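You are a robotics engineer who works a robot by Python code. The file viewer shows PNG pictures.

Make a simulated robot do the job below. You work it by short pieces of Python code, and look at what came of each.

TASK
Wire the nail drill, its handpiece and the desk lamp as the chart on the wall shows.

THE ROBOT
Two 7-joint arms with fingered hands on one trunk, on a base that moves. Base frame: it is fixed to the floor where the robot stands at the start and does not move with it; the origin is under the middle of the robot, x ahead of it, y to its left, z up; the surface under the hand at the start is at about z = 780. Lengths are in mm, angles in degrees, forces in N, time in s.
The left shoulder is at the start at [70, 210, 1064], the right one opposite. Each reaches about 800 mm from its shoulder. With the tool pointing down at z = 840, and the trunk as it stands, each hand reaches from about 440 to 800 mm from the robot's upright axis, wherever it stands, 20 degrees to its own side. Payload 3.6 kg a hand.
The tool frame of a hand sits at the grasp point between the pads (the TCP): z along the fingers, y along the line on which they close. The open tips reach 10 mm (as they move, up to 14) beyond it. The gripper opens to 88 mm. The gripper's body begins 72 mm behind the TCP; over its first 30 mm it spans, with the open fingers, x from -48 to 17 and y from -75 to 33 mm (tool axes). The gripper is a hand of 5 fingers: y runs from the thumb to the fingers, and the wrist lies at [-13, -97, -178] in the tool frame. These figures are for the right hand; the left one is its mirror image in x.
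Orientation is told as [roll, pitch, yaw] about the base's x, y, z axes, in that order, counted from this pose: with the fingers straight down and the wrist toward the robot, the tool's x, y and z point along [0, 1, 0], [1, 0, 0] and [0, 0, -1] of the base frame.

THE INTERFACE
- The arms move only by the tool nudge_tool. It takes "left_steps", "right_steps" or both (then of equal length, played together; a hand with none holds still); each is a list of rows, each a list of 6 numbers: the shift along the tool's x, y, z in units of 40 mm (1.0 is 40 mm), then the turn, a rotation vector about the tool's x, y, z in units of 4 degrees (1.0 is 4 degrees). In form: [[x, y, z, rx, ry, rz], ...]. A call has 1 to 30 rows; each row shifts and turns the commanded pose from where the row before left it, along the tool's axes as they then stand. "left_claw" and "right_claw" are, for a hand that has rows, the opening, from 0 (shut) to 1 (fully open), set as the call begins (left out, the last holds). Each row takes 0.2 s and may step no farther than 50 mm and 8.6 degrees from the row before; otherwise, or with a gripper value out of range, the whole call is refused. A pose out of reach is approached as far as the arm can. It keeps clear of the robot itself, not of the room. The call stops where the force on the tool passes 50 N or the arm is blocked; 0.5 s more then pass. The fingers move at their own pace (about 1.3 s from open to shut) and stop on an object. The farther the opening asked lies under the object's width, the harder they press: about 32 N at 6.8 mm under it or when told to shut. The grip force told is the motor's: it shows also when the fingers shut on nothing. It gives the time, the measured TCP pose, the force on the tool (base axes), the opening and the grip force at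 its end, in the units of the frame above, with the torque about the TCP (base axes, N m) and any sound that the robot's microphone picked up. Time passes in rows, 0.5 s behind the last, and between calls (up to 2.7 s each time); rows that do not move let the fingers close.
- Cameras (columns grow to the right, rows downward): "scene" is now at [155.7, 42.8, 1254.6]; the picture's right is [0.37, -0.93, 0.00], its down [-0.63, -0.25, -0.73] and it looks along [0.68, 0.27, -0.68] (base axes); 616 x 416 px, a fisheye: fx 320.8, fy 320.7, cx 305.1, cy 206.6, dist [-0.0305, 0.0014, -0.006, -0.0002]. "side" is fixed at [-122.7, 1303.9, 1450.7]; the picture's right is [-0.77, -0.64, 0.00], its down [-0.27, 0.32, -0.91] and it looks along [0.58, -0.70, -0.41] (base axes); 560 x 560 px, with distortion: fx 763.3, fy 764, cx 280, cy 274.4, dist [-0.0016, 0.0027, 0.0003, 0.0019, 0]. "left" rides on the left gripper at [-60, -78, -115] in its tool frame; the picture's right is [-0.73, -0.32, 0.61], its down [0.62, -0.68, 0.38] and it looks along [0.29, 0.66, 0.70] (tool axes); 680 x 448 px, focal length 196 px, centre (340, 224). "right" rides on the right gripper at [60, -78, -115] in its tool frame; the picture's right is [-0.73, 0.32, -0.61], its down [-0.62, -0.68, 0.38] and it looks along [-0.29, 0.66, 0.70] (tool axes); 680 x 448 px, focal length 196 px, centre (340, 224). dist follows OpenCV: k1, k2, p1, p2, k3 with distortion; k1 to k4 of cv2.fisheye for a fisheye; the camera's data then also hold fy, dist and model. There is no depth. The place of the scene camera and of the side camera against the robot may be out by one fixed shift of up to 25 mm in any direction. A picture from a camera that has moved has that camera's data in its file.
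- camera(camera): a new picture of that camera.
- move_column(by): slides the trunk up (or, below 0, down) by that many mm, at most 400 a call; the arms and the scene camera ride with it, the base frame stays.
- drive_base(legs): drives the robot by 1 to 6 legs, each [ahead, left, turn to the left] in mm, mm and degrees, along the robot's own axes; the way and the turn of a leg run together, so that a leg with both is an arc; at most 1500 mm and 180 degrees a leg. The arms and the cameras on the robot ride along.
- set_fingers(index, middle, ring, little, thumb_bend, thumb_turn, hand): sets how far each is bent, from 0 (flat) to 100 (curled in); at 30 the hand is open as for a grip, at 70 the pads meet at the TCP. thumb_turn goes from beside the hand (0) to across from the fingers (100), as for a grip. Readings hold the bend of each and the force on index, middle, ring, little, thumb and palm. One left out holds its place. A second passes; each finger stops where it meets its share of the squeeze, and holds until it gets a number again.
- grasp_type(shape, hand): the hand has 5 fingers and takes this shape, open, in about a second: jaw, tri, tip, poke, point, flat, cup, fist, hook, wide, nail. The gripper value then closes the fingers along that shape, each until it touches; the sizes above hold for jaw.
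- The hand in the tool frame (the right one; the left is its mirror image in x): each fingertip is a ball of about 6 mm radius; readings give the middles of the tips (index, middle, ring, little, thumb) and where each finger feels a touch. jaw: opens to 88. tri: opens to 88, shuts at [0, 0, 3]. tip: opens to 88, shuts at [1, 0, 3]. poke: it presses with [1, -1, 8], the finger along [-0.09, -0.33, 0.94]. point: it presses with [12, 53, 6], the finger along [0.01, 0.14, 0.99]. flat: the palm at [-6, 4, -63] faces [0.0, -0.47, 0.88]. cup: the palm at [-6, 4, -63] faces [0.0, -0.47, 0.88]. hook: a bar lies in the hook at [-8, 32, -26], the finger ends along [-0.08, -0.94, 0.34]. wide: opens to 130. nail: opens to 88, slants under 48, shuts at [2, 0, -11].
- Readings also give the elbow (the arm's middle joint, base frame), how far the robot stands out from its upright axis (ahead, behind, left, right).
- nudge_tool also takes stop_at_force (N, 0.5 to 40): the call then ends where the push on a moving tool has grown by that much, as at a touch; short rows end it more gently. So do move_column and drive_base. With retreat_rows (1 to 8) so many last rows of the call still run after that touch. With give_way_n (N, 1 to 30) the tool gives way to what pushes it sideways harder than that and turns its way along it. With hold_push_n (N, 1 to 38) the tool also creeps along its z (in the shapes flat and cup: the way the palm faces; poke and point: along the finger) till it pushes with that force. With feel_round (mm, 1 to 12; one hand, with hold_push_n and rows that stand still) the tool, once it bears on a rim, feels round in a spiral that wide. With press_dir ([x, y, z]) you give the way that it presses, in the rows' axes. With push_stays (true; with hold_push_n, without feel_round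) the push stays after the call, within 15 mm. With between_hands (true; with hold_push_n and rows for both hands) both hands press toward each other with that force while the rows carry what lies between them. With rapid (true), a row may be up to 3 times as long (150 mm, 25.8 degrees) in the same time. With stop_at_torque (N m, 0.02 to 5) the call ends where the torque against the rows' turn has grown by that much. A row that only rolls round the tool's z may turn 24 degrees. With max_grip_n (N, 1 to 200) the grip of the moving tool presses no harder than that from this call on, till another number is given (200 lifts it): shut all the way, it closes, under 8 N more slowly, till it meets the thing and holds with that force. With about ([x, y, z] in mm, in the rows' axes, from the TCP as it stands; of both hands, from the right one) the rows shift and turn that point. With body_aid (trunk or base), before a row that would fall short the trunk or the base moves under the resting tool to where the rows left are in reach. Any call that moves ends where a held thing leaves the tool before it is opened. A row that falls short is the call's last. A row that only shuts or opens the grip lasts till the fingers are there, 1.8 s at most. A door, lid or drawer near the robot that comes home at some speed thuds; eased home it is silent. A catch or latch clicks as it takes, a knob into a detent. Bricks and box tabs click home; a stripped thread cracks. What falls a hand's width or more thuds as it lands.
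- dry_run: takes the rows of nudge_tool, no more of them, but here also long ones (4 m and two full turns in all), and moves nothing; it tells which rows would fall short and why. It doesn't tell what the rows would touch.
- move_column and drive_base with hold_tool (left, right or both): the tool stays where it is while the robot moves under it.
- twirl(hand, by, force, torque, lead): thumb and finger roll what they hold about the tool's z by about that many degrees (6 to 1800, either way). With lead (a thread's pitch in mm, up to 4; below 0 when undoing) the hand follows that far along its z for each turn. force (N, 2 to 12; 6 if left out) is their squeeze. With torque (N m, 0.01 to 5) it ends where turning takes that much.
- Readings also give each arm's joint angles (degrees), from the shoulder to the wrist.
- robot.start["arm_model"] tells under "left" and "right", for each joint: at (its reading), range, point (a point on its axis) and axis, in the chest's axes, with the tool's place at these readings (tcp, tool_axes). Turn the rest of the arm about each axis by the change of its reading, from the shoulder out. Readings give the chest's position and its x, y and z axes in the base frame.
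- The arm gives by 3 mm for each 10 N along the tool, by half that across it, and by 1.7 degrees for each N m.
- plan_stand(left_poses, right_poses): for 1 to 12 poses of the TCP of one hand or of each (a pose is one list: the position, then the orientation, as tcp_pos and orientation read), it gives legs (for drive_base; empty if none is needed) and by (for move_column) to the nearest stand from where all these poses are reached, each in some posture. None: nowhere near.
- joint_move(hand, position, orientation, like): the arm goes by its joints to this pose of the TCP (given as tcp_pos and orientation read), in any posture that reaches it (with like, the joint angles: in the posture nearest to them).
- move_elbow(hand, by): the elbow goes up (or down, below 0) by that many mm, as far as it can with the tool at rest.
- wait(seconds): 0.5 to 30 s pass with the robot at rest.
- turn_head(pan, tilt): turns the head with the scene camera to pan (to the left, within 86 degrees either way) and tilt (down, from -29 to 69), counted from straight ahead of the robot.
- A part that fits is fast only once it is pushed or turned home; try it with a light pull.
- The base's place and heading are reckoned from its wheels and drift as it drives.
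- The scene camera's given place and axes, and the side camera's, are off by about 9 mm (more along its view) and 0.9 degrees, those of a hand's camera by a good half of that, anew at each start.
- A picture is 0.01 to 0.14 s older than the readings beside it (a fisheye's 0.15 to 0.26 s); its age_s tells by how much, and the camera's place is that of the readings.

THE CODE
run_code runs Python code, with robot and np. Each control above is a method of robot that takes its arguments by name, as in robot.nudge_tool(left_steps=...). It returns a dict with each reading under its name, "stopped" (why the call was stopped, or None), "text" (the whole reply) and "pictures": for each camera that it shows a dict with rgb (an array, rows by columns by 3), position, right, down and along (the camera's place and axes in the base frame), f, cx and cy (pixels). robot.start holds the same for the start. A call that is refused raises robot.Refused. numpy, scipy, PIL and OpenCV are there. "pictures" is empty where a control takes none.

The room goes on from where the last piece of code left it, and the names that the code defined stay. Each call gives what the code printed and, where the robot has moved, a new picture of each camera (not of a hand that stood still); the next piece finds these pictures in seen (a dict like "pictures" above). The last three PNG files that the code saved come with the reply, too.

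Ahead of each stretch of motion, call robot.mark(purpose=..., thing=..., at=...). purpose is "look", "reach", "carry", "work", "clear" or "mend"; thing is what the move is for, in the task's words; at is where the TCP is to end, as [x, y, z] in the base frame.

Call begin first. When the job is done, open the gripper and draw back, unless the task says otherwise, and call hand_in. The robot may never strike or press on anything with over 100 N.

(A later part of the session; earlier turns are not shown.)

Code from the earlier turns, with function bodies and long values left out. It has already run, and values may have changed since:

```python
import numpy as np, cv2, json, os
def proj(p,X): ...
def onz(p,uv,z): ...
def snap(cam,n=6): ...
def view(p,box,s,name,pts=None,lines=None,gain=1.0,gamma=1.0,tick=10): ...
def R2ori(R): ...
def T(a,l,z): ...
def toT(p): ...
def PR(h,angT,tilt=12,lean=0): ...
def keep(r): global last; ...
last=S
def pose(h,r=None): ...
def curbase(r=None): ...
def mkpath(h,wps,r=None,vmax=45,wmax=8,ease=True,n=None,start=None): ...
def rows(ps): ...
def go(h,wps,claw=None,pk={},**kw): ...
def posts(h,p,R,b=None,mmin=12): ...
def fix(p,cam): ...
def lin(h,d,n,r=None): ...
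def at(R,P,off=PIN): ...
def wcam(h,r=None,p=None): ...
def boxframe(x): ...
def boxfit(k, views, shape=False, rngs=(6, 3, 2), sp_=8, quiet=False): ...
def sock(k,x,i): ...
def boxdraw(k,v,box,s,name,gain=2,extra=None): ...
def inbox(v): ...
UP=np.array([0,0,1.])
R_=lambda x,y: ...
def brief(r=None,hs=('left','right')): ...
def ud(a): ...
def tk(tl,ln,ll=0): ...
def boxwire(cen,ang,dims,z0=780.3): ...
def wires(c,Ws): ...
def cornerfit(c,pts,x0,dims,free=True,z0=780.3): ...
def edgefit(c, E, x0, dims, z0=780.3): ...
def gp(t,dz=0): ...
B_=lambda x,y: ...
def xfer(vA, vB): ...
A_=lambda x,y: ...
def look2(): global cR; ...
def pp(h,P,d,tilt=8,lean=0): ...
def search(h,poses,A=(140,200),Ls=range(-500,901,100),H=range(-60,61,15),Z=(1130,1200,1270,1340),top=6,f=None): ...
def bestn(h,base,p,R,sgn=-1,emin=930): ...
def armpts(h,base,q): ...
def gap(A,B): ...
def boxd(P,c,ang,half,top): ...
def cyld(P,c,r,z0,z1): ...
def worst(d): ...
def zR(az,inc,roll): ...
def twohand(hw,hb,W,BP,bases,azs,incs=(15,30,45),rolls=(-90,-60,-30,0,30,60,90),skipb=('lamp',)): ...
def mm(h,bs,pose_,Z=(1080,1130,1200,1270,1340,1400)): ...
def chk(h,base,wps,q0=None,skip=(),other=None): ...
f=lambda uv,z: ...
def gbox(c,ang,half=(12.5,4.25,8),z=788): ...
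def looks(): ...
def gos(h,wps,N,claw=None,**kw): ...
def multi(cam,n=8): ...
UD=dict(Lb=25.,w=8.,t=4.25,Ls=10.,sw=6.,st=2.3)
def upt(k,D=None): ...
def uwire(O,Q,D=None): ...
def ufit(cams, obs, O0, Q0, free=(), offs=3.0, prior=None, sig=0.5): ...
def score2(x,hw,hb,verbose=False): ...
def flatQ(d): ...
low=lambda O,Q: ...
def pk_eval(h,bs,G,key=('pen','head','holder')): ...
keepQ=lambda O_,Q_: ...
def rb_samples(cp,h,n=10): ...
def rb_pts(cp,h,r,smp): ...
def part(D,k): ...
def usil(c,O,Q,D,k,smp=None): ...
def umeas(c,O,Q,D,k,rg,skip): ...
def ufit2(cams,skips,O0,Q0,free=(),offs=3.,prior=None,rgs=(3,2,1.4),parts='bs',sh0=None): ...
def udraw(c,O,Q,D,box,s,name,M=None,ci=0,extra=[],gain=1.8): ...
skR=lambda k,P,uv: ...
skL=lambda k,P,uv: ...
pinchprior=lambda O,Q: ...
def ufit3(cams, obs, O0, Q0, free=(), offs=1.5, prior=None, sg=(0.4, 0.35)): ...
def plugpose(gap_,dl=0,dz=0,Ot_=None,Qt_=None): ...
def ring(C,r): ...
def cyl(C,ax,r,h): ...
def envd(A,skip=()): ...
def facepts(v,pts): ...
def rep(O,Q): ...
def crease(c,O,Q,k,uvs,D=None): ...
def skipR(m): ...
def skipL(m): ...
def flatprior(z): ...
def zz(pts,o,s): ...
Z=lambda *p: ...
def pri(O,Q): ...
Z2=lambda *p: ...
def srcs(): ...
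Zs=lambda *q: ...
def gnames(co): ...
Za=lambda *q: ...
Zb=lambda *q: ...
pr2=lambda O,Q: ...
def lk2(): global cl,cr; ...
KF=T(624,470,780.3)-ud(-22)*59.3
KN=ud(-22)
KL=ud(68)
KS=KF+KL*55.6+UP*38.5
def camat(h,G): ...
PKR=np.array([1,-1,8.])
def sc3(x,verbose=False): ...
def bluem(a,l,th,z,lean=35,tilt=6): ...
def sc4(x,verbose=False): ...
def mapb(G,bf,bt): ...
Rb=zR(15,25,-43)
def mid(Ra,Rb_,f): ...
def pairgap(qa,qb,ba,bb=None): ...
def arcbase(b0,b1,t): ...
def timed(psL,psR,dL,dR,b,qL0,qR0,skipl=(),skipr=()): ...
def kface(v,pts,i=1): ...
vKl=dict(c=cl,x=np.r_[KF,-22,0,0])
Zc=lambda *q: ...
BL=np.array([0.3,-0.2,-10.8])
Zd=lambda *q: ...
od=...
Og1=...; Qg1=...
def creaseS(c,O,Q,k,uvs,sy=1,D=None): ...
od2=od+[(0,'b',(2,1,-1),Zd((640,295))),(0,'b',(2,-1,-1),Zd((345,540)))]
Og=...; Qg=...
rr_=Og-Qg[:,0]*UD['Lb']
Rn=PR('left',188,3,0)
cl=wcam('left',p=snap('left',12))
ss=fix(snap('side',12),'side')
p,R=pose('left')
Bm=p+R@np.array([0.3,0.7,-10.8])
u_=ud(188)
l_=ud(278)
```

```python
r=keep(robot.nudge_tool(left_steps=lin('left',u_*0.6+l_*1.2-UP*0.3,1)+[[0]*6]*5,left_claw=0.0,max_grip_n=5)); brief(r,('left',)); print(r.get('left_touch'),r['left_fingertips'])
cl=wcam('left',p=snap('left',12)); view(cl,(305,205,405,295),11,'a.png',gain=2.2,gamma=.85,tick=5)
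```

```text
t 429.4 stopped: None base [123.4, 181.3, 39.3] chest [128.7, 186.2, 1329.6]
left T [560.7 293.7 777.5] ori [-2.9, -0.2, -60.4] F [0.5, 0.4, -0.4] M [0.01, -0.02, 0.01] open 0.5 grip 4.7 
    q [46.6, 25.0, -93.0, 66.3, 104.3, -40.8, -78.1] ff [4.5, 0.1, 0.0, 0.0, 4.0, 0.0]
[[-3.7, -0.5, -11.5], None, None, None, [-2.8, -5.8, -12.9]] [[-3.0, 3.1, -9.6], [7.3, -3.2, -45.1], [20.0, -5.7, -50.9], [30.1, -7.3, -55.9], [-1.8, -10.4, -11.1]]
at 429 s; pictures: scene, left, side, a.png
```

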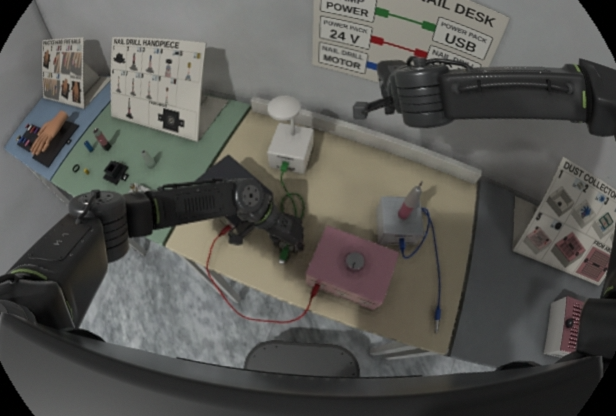

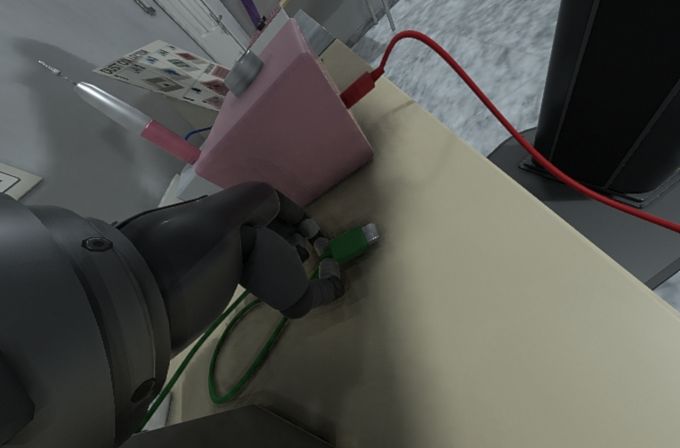

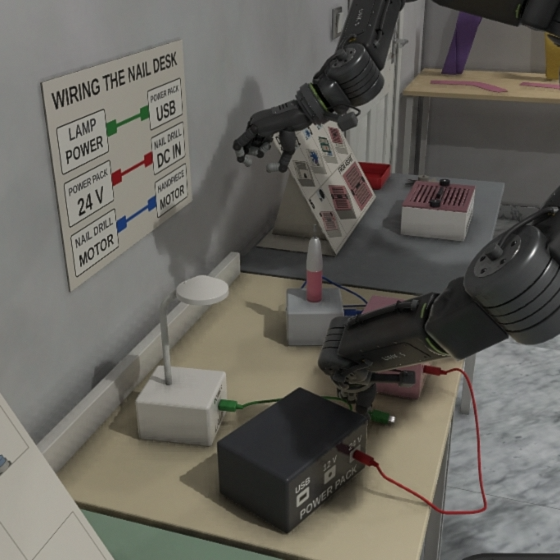

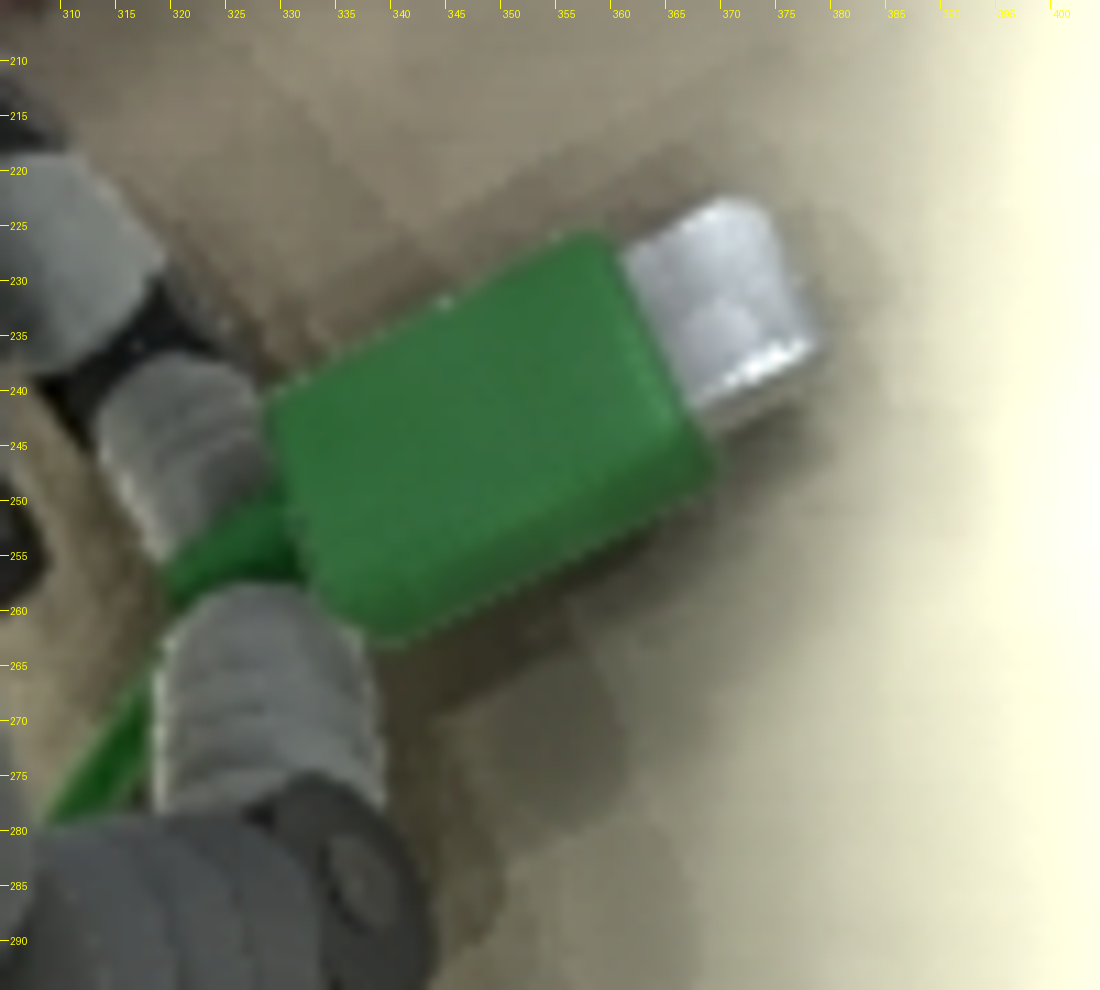

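```python
p,R=pose('left'); robot.mark(purpose='carry',thing='green USB plug to the POWER PACK USB socket',at=(KS-KN*50).round().tolist())
r=gos('left',[(p+UP*32,R)],6); print(r.get('left_touch'),r['left_fingertips'])
cl=wcam('left',p=snap('left',12)); view(cl,(305,205,405,295),11,'a.png',gain=2.2,gamma=.85,tick=5)
ss=fix(snap('side',12),'side'); view(ss,(350,375,410,420),18,'c.png',gain=1.5,tick=5)
```

```text
t 431.3 stopped: None base [123.4, 181.3, 39.3] chest [128.7, 186.3, 1329.6]
left T [559.3 293.7 809.6] ori [-2.9, -0.2, -60.4] F [-0.6, -0.8, -0.4] M [0.0, 0.0, 0.03] open 0.5 grip 5.5 
    q [49.9, 28.8, -93.9, 74.9, 101.1, -41.2, -70.8] ff [4.4, 0.0, 0.0, 0.0, 4.1, 0.1]
[[-3.9, 0.0, -11.8], None, None, None, [-2.7, -5.6, -13.0]] [[-3.0, 3.1, -9.6], [6.4, -2.2, -47.7], [20.3, -5.0, -52.5], [30.8, -4.4, -57.2], [-1.8, -10.4, -11.1]]
at 431 s; pictures: scene, left, side, a.png, c.png
```

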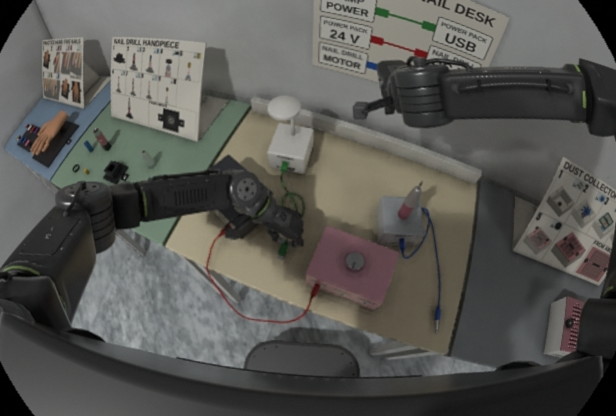

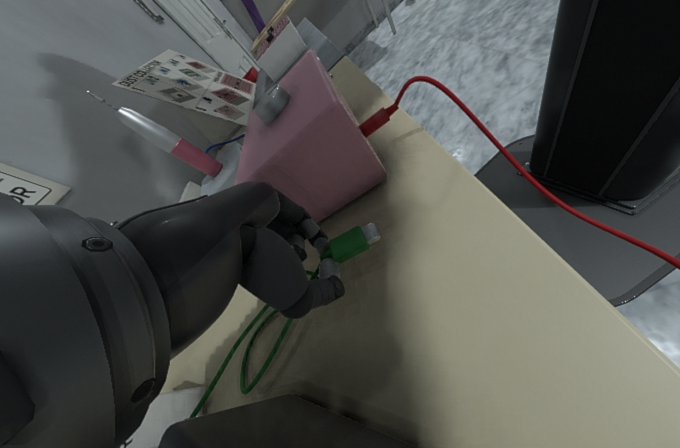

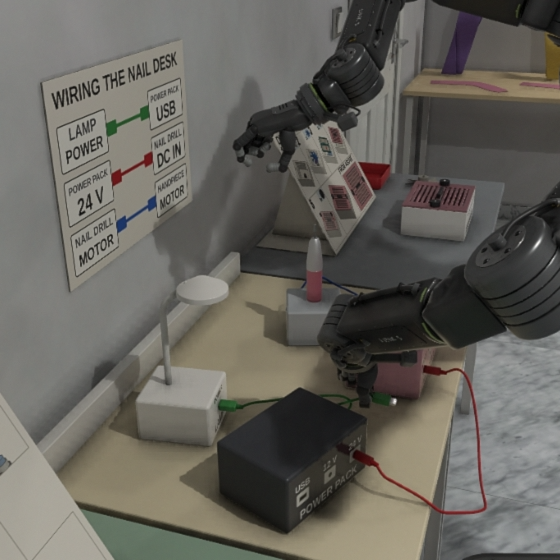

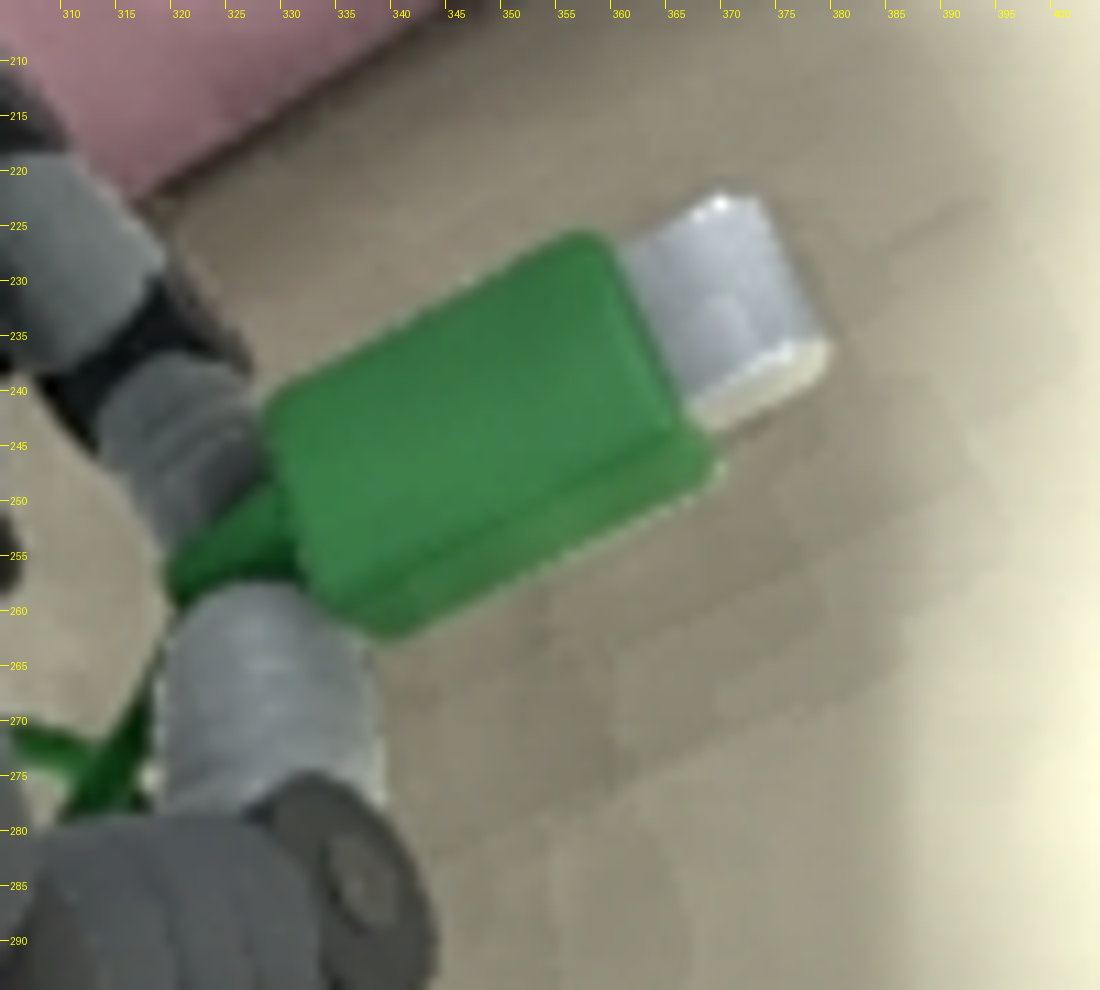

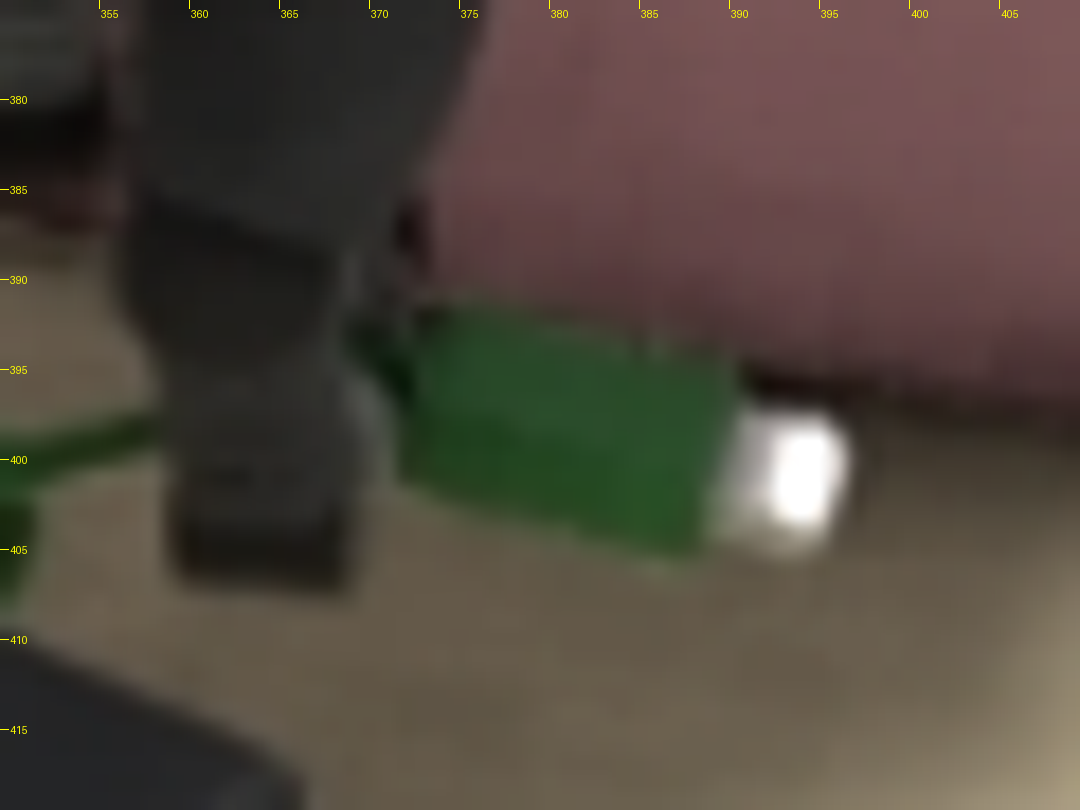

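```python
Ze=lambda *q:zz(q,(350,375),18); p,R=pose('left')
oe=[(0,'b',(0,1,1),Zd((295,388),(550,240))),(0,'b',(0,-1,-1),Zd((420,632),(690,497))),(0,'b',(1,1,1),Zd((618,262),(675,390))),(0,'b',(1,-1,1),Zd((275,450),(305,565))),(0,'s',(0,1,1),Zd((640,237),(700,200))),(0,'s',(0,-1,-1),Zd((740,422),(810,385))),(0,'s',(1,1,1),Zd((770,215),(820,330))),
(1,'b',(0,1,1),Ze((490,303),(720,352))),(1,'b',(0,-1,-1),Ze((425,495),(650,563))),(1,'b',(1,1,1),Ze((742,400),(718,470))),(1,'s',(0,1,1),Ze((770,405),(820,417))),(1,'s',(0,-1,-1),Ze((725,538),(785,555)))]
Og,Qg,Dg,sh=ufit3([cl,ss],oe,p+R@np.array([-33,-6,-15]),flatQ(182),offs=15,prior=lambda O,Q:np.r_[creaseS(cl,O,Q,'b',Zd((380,575),(650,445)),-1)/.6,creaseS(cl,O,Q,'s',Zd((710,402),(790,358)),-1)/.6])
OtL=R.T@(Og-p); QtL=R.T@Qg; print(OtL.round(1),QtL.round(2),'relief mid',(OtL-QtL[:,0]*30).round(1))
udraw(cl,Og,Qg,UD,(305,205,405,295),11,'a.png'); udraw(ss,Og+sh[1],Qg,UD,(350,375,410,420),18,'b.png')
KFo=KF+T(-2,-5,0); KSo=KFo+KL*55.6+UP*38.5
def plugposeL(gap_,dl=0,dz=0):
    Qd=np.c_[KN,KL,UP]; R_=Qd@QtL.T; return KSo-KN*(gap_+UD['Ls'])+KL*dl+UP*dz-R_@OtL,R_
G=plugposeL(10); print(toT(G[0]).round(1),R2ori(G[1]).round(1),R2ori(PR('left',-22,0,0)).round(1)); posts('left',*G,mmin=5)
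```

```text
front T [525.7 297.  822.5] dir -178.3 pitch -5.8 roll 5.0 {} shift [[-4.9 18.3  1.8]] sd [0.7 0.5 1.1] sd roll,pitch,yaw [2.  1.6 1. ]
   res [[1.4, 0.2], [-0.1, 0.7], [0.1, 0.4], [0.2, -0.7], [0.3, -0.5], [-0.1, -0.3], [0.6, -0.8], [-0.6, -1.5], [-0.1, 2.1], [0.3, -0.3], [-0.4, -0.4], [0.7, 1.1]]
[-33.4  -7.8 -11.3] [[-0.98 -0.12 -0.14]
 [-0.11  0.99 -0.09]
 [ 0.15 -0.08 -0.99]] relief mid [ -3.9  -4.6 -15.8]
[541.7 560.5 802.2] [-8.2  5.4 95.9] [ 0.   0.  89.8]
    [  7. -15.  29.  86. -28. -55.  37.] 7 [ 271.  299. 1036.]
    [  4.  -9.  21.  86. -25. -58.  45.] 13 [ 251.  322. 1029.]
    [  2.  -3.  13.  86. -22. -61.  52.] 20 [ 233.  348. 1025.]
    [  1.   4.   6.  86. -18. -63.  59.] 18 [ 218.  377. 1025.]
    [  1.  10.  -2.  86. -14. -65.  67.] 16 [ 208.  407. 1029.]
    [  2.  17.  -9.  86. -10. -66.  74.] 14 [ 201.  437. 1036.]
    [  3.  23. -17.  86.  -6. -67.  82.] 13 [ 199.  466. 1047.]
    [  6.  30. -26.  86.  -2. -68.  89.] 13 [ 201.  495. 1061.]
    [ 10.  35. -36.  86.   3. -68.  97.] 13 [ 207.  521. 1078.]
    [ 16.  40. -46.  86.   7. -67. 104.] 13 [ 218.  544. 1097.]
    [ 23.  44. -59.  86.  11. -66. 112.] 14 [ 232.  564. 1118.]
    [ 32.  47. -72.  86.  15. -65. 119.] 16 [ 250.  579. 1140.]
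    [ 41.  48. -87.  86.  19. -63. 127.] 18 [ 271.  590. 1161.]
    [  51.   48. -102.   86.   23.  -60.  134.] 20 [ 293.  595. 1183.]
    [  60.   46. -116.   86.   26.  -57.  142.] 23 [ 318.  595. 1204.]
    [  68.   42. -129.   86.   29.  -54.  149.] 17 [ 342.  590. 1223.]
    [  74.   37. -140.   86.   31.  -50.  157.] 6 [ 367.  580. 1240.]
    [   6.  -12.   25.   86.  153.   56. -139.] 10 [ 261.  310. 1032.]
    [   3.   -6.   17.   86.  156.   59. -132.] 7 [ 241.  335. 1026.]
    [  51.   48. -102.   86. -157.   60.  -46.] 6 [ 293.  595. 1183.]
    [  60.   46. -116.   86. -154.   57.  -38.] 10 [ 318.  595. 1204.]
    [  68.   42. -129.   86. -151.   54.  -31.] 12 [ 342.  590. 1223.]
    [  74.   37. -140.   86. -149.   50.  -23.] 6 [ 367.  580. 1240.]
at 431 s; pictures: a.png, b.png
```

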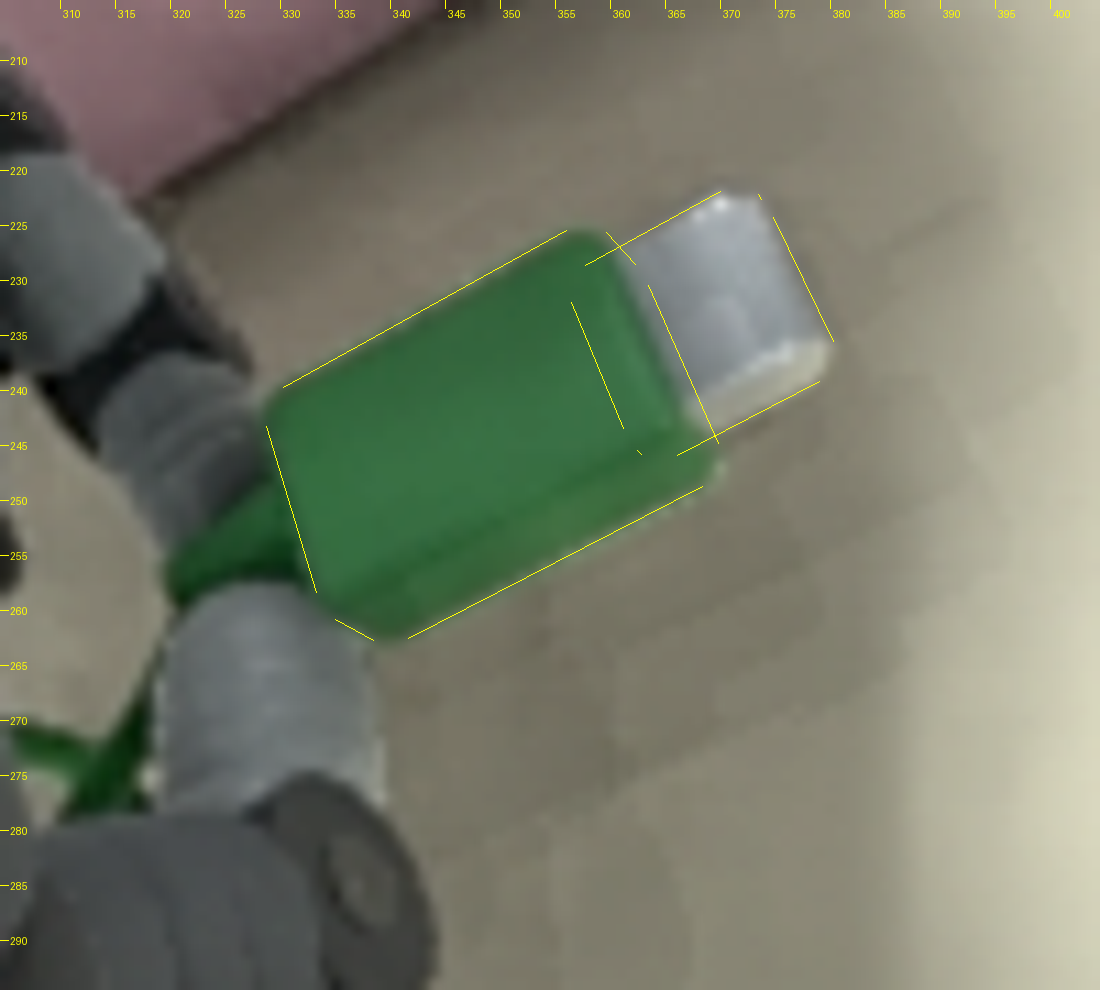

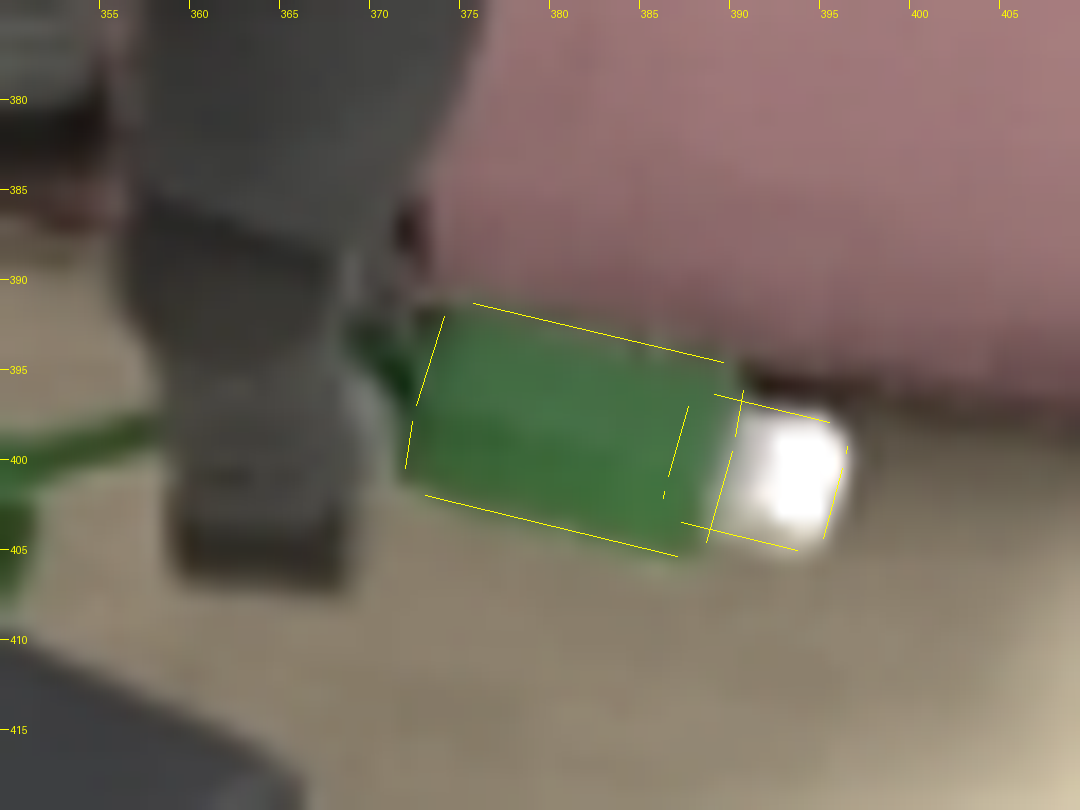

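```python
c_=vKl['c']; pts_=zz([(185,383),(240,365),(290,320),(380,200),(450,160),(540,132),(600,155),(612,182),(590,187),(480,175),(410,187),(370,215),(342,280),(350,322),(395,343),(460,328),(580,260),(700,210)],(230,240),4)
zs_=[820,819,818,815,812,805,792,784]+[782]*10; X_=np.array([onz(c_,q,z)[0] for q,z in zip(pts_,zs_)]); print('cord length',np.linalg.norm(np.diff(X_,axis=0),axis=1).sum().round())
pl_,Rl_=pose('left'); pr_,Rr_=pose('right'); bN=curbase(); G=plugposeL(26,dz=4)
PL1=[(T(560,305,895),PR('left',200,4,0)),(T(578,395,935),PR('left',250,6,2)),(T(556,485,925),PR('left',305,8,4)),(T(527,550,885),mid(PR('left',305,8,4),G[1],.85))]
GB=(KFo+KN*101+KL*-45+UP*82.5-Rb@PKR,Rb)
WR1=(T(680,255,985),Rb); PR1=[WR1]
PL2=[(G[0]+UP*35,G[1]),G]; PR2=[(T(648,370,925),Rb),(GB[0]+UP*14,Rb)]
a_=chk('left',bN,[(pl_,Rl_)]+PL1+PL2,q0=np.array(last['left_joint angles'])); b_=chk('right',bN,[(pr_,Rr_)]+PR1+PR2+[GB],q0=np.array(last['right_joint angles']))
psL=mkpath('left',PL1,n=27); psR=mkpath('right',PR1,n=14)
timed(psL,psR,0,13,bN,last['left_joint angles'],last['right_joint angles'])
rL=rows(psL); rR=[[0]*6]*13+rows(psR); print(np.abs(np.array(rL)).max(0)); print(robot.dry_run(left_steps=rL,right_steps=rR)['text'][:100])
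```

```text
cord length 487.0
margin 18 end q [  64   47 -122   89   25  -56  145] {'pink': (21, 0.0), 'pack': (37, 0.0), 'desk': (30, 1.0), 'tray': (25, 1.0)}
margin 21 end q [ 43   2 -88  68 -14 -44  59] {'pack': (4, 1.0)}
28 [221, 212, 196, 183, 183, 185, 187, 190, 194, 200, 208, 216, 217, 215, 210, 200, 190, 181, 174, 169, 166, 166, 169, 174, 182, 191, 190, 191] {'Lpink': (21, 0), 'Lpack': (37, 0), 'Ldesk': (32, 0)} [ 31.  58. -68. 106.  19. -73. 113.] [  88.   26. -129.  110.   -2.  -53.   93.]
[0.32 0.2  0.83 0.17 0.15 1.51]
every row is in reach
left fingertips at the last pose, as now bent (base frame): [[286.0, 711.0, 89
at 431 s; pictures: scene, side
```

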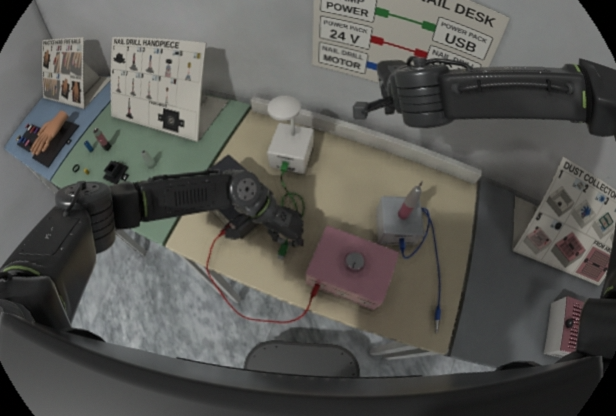

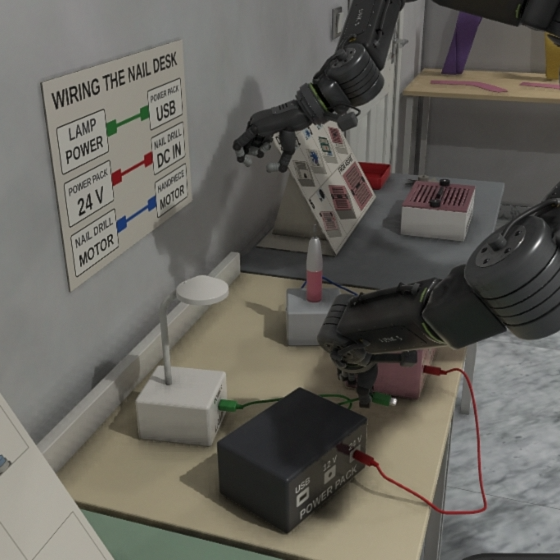

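```python
r=keep(robot.grasp_type(shape='poke',hand='right'))
r=keep(robot.nudge_tool(left_steps=rL,right_steps=rR)); brief(r); print(r.get('left_touch'))
cl=wcam('left',p=snap('left',12)); p,R=pose('left'); udraw(cl,p+R@OtL,R@QtL,UD,(305,205,405,295),11,'a.png')
ss=fix(snap('side',8),'side'); view(ss,(190,360,430,550),5,'c.png',gain=1.5,tick=20)
```

```text
t 439.3 stopped: None base [123.4, 181.3, 39.3] chest [128.0, 186.6, 1327.4]
left T [527.4 550.9 885.9] ori [-7.9, 4.9, 90.1] F [-0.4, -1.0, -0.6] M [0.0, 0.02, -0.01] open 0.4 grip 4.4 
    q [34.5, 58.4, -71.2, 107.2, 19.4, -73.5, 115.2] ff [4.2, 0.0, 0.0, 0.1, 4.0, 0.0]
right T [679.3 255.1 985.3] ori [-17.5, -18.0, 82.3] F [0.4, -1.0, 0.3] M [-0.01, 0.0, -0.01] open 0.0 grip 0.1 
    q [85.5, 27.3, -125.9, 111.2, -1.8, -53.4, 89.8] ff [0.0, 0.1, 0.0, 0.1, 0.0, 0.0]
[[-3.4, -0.2, -11.8], None, None, None, [-3.4, -5.8, -12.5]]
at 439 s; pictures: scene, right, left, side, a.png, c.png
```

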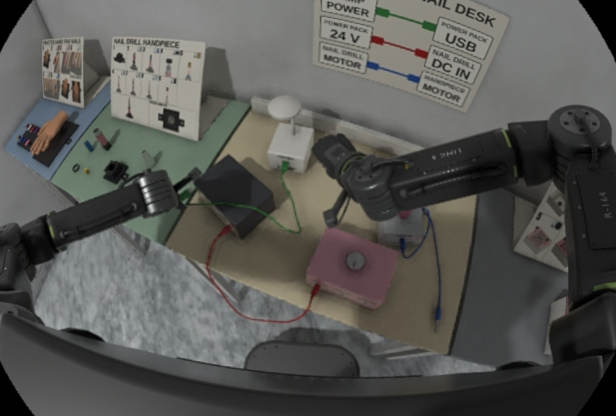

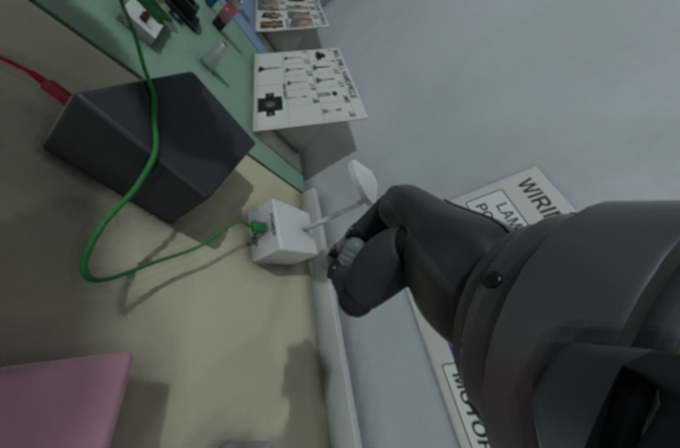

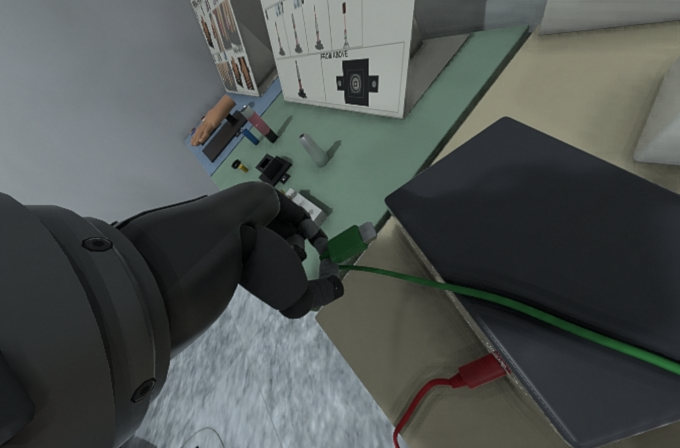

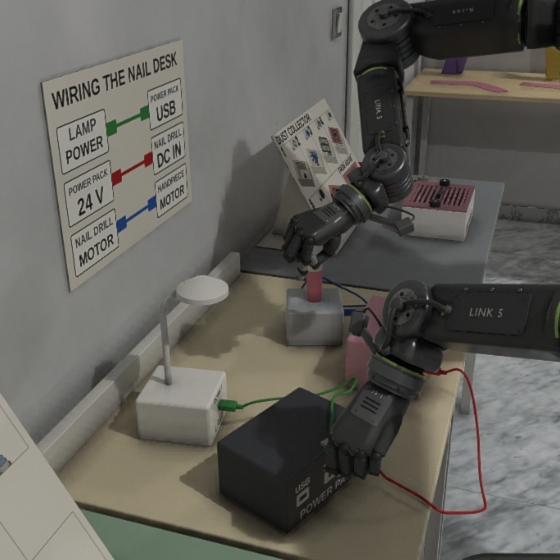

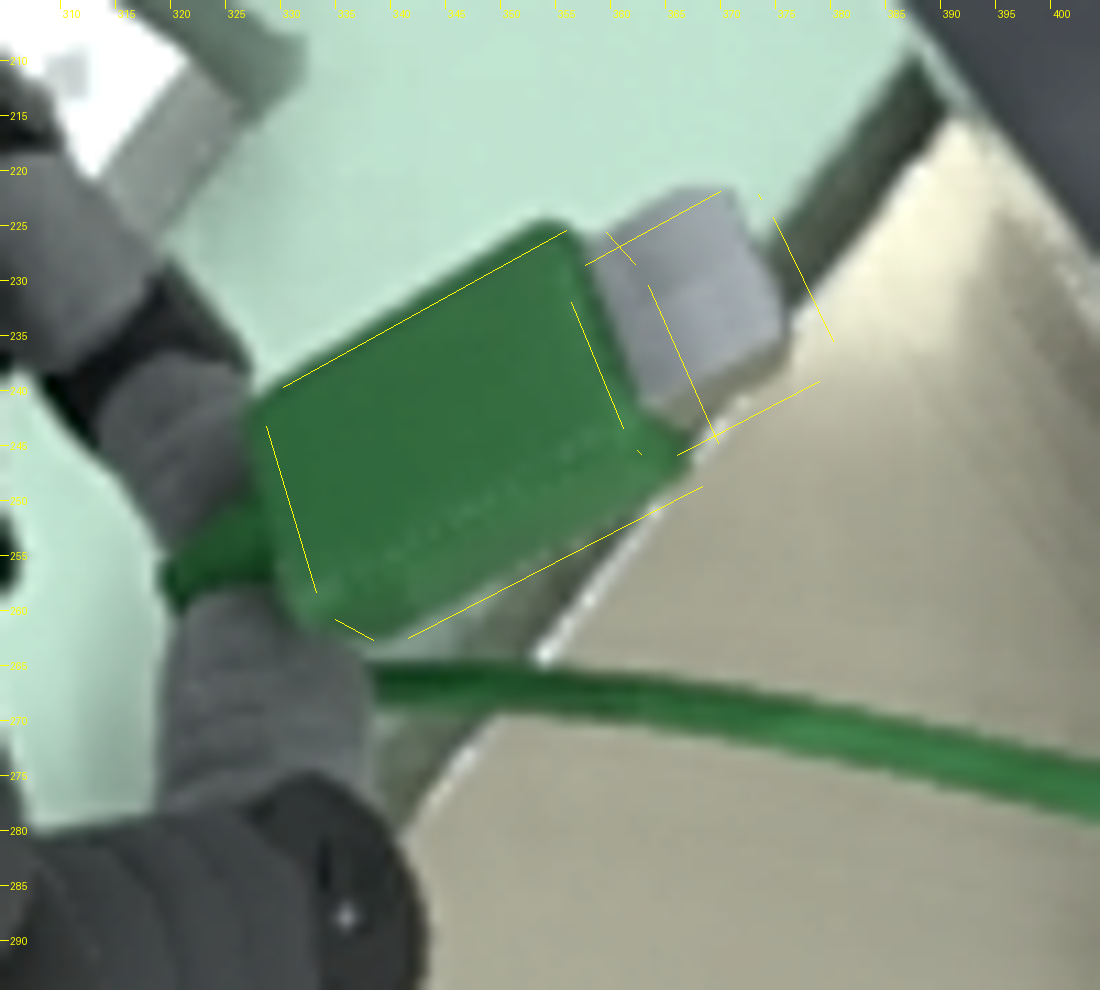

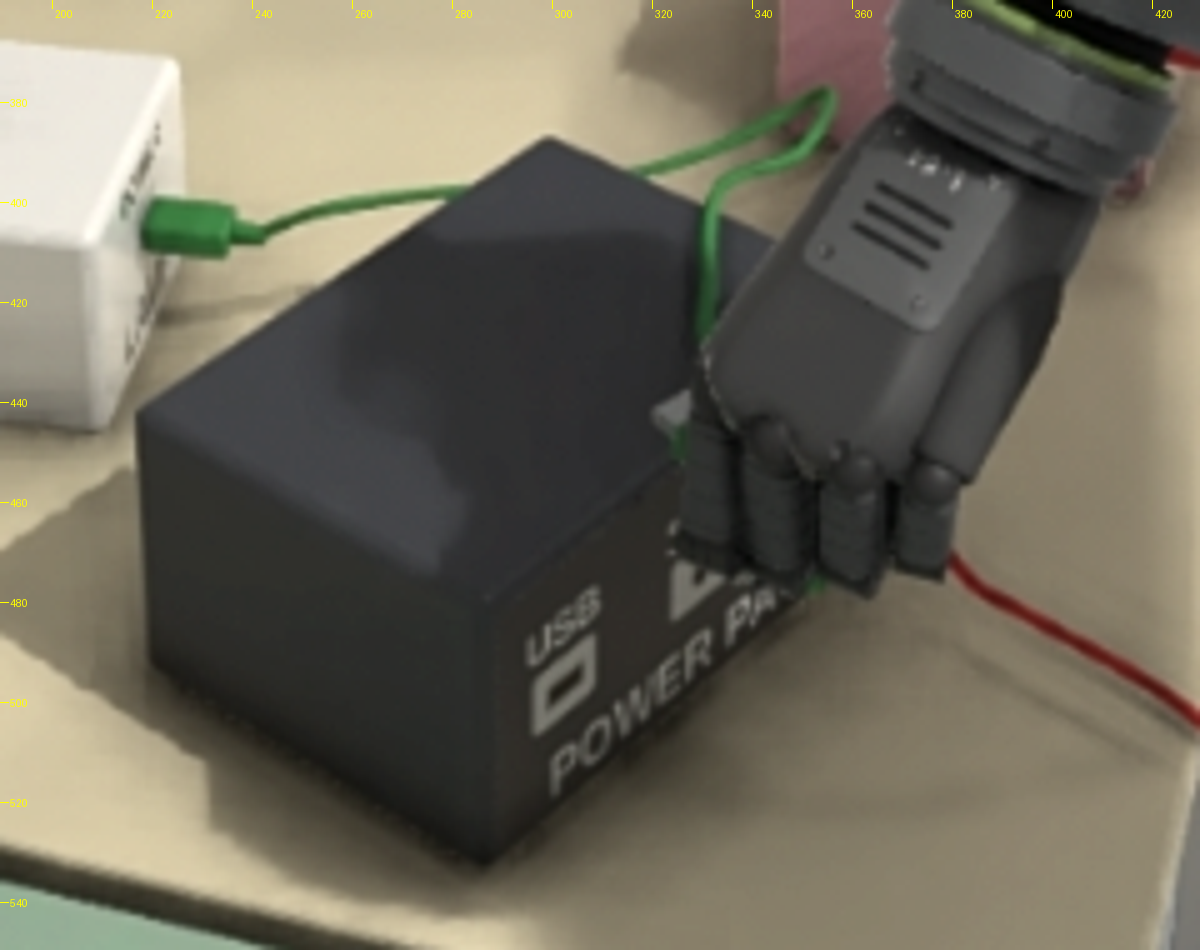

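```python
cr=wcam('right',p=snap('right',10))
vKl=dict(c=cl,x=np.r_[KFo,-22,0,0],skip=lambda m:(m[1][0]<520 and m[1][1]>275 and m[1][1]<385 and m[1][0]<512)); vKr=dict(c=cr,x=np.r_[KFo,-22,0,0])
boxdraw('K',dict(vKl,M=[]),(360,90,680,448),2.8,'c.png',gain=1.6)
boxfit('K',[vKl,vKr],rngs=(7,4,2,1.5),sp_=4)
boxdraw('K',vKl,(360,90,680,448),2.8,'a.png',gain=1.6); boxdraw('K',vKr,(20,50,290,240),4,'b.png',gain=1.8)
```

```text
view 0 n 51 [564.79 488.84 781.27] [-22.29   0.29   0.25] sd [0.28 0.24 0.45 0.13]
 view 1 n 83 [569.44 492.64 777.47] [-22.07   0.55  -0.08] sd [0.26 0.43 0.34 0.12]
at 439 s; pictures: c.png, a.png, b.png
```

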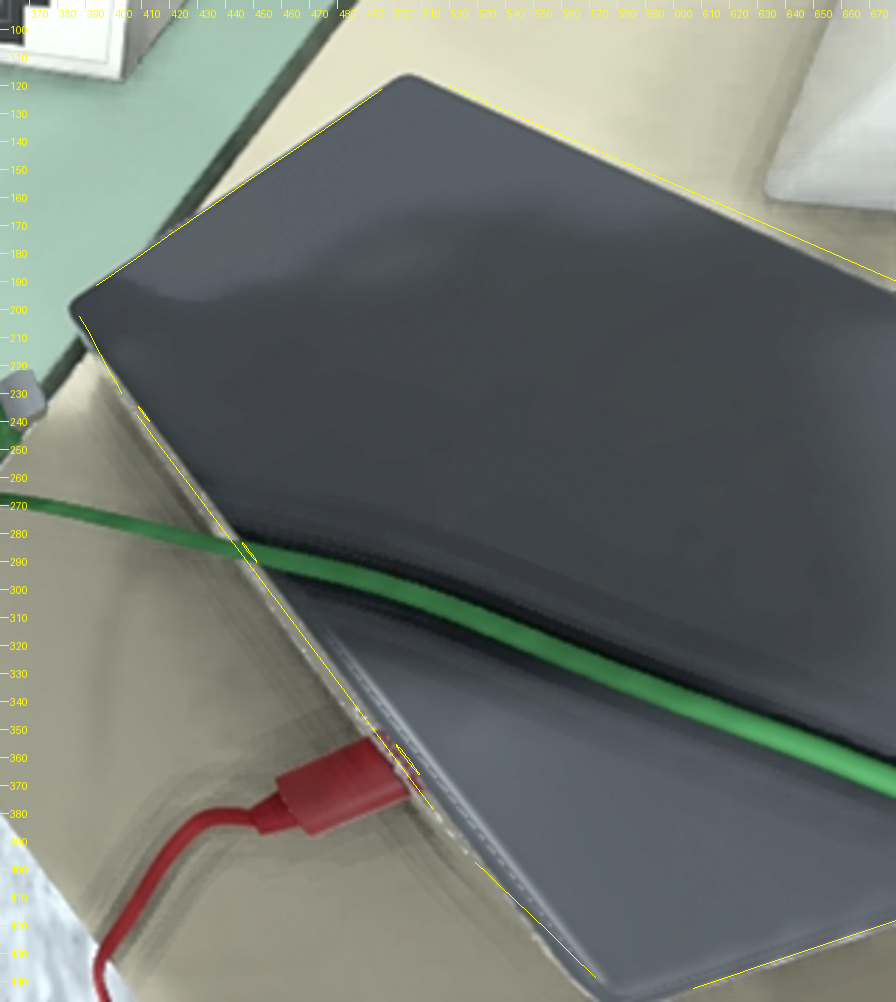

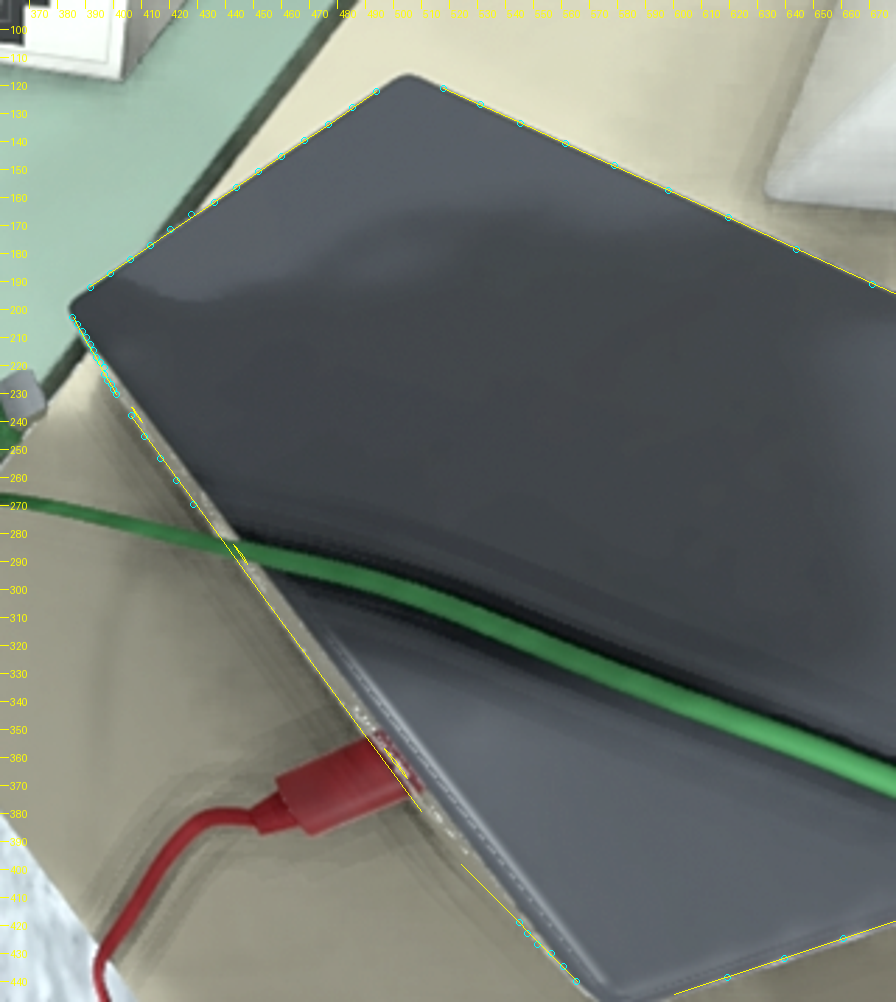

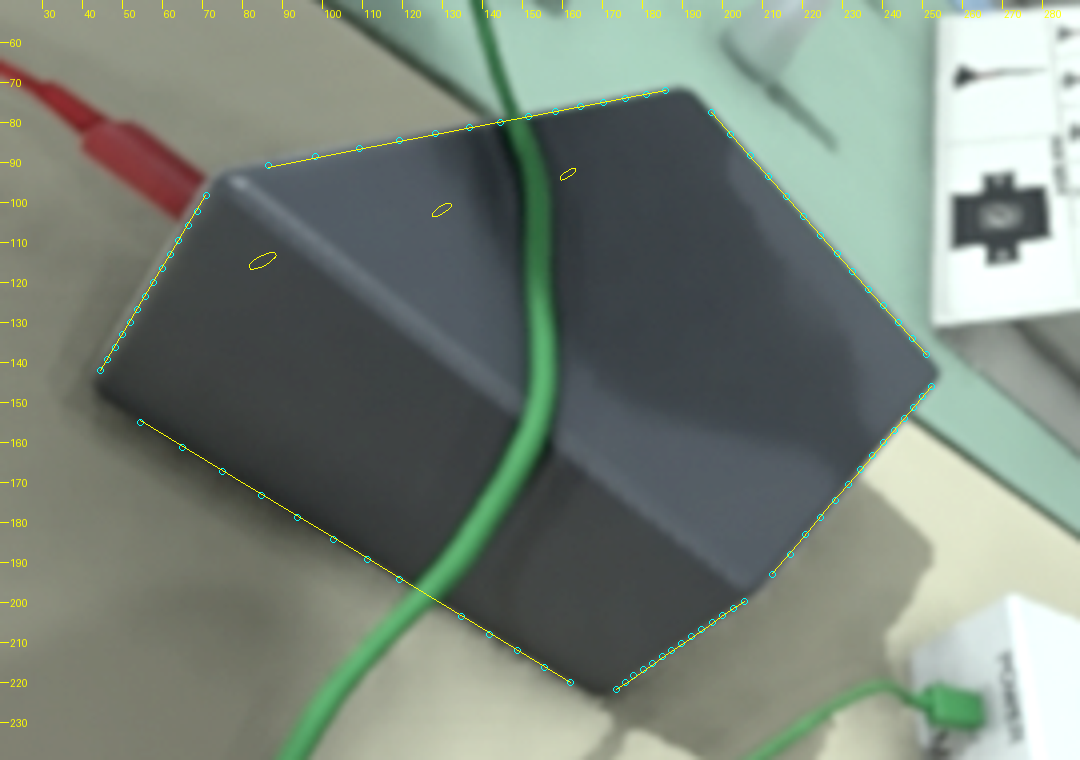

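```python
KSo,KN=sock('K',vKl['x'],1); KN[2]=0; KN/=np.linalg.norm(KN); KL=np.cross(UP,KN)
GB=(boxframe(vKr['x'])[0]*[1,1,0]+KN*101+KL*-45+UP*863.5-Rb@PKR,Rb)
G=plugposeL(20,dz=2); PL2=[(G[0]+UP*35-KN*2,G[1]),G]; PR2=[(T(650,372,928),Rb),(GB[0]+UP*9,Rb)]
psL=mkpath('left',PL2,n=12); psR=mkpath('right',PR2,n=13); bN=curbase()
timed(psL,psR,0,0,bN,last['left_joint angles'],last['right_joint angles'])
rL=rows(psL)+[[0]*6]; rR=rows(psR); print(robot.dry_run(left_steps=rL,right_steps=rR)['text'])
```

```text
14 [190, 184, 173, 160, 147, 134, 121, 108, 95, 82, 71, 62, 55, 51] {'Ltray': (26, 13), 'Ldesk': (29, 12), 'Rpack': (13, 13)} [ 29.  49. -70.  89.  15. -65. 118.] [  70.   -7. -129.   69.    2.  -48.   97.]
every row is in reach
left fingertips at the last pose, as now bent (base frame): [[284.0, 726.0, 815.0], [268.0, 723.0, 851.0], [254.0, 719.0, 854.0], [243.0, 718.0, 858.0], [284.0, 713.0, 818.0]]
right fingertips at the last pose, as now bent (base frame): [[441.0, 620.0, 877.0], [436.0, 607.0, 917.0], [447.0, 600.0, 926.0], [454.0, 595.0, 934.0], [427.0, 611.0, 909.0]]
at 439 s; pictures: scene, side
```

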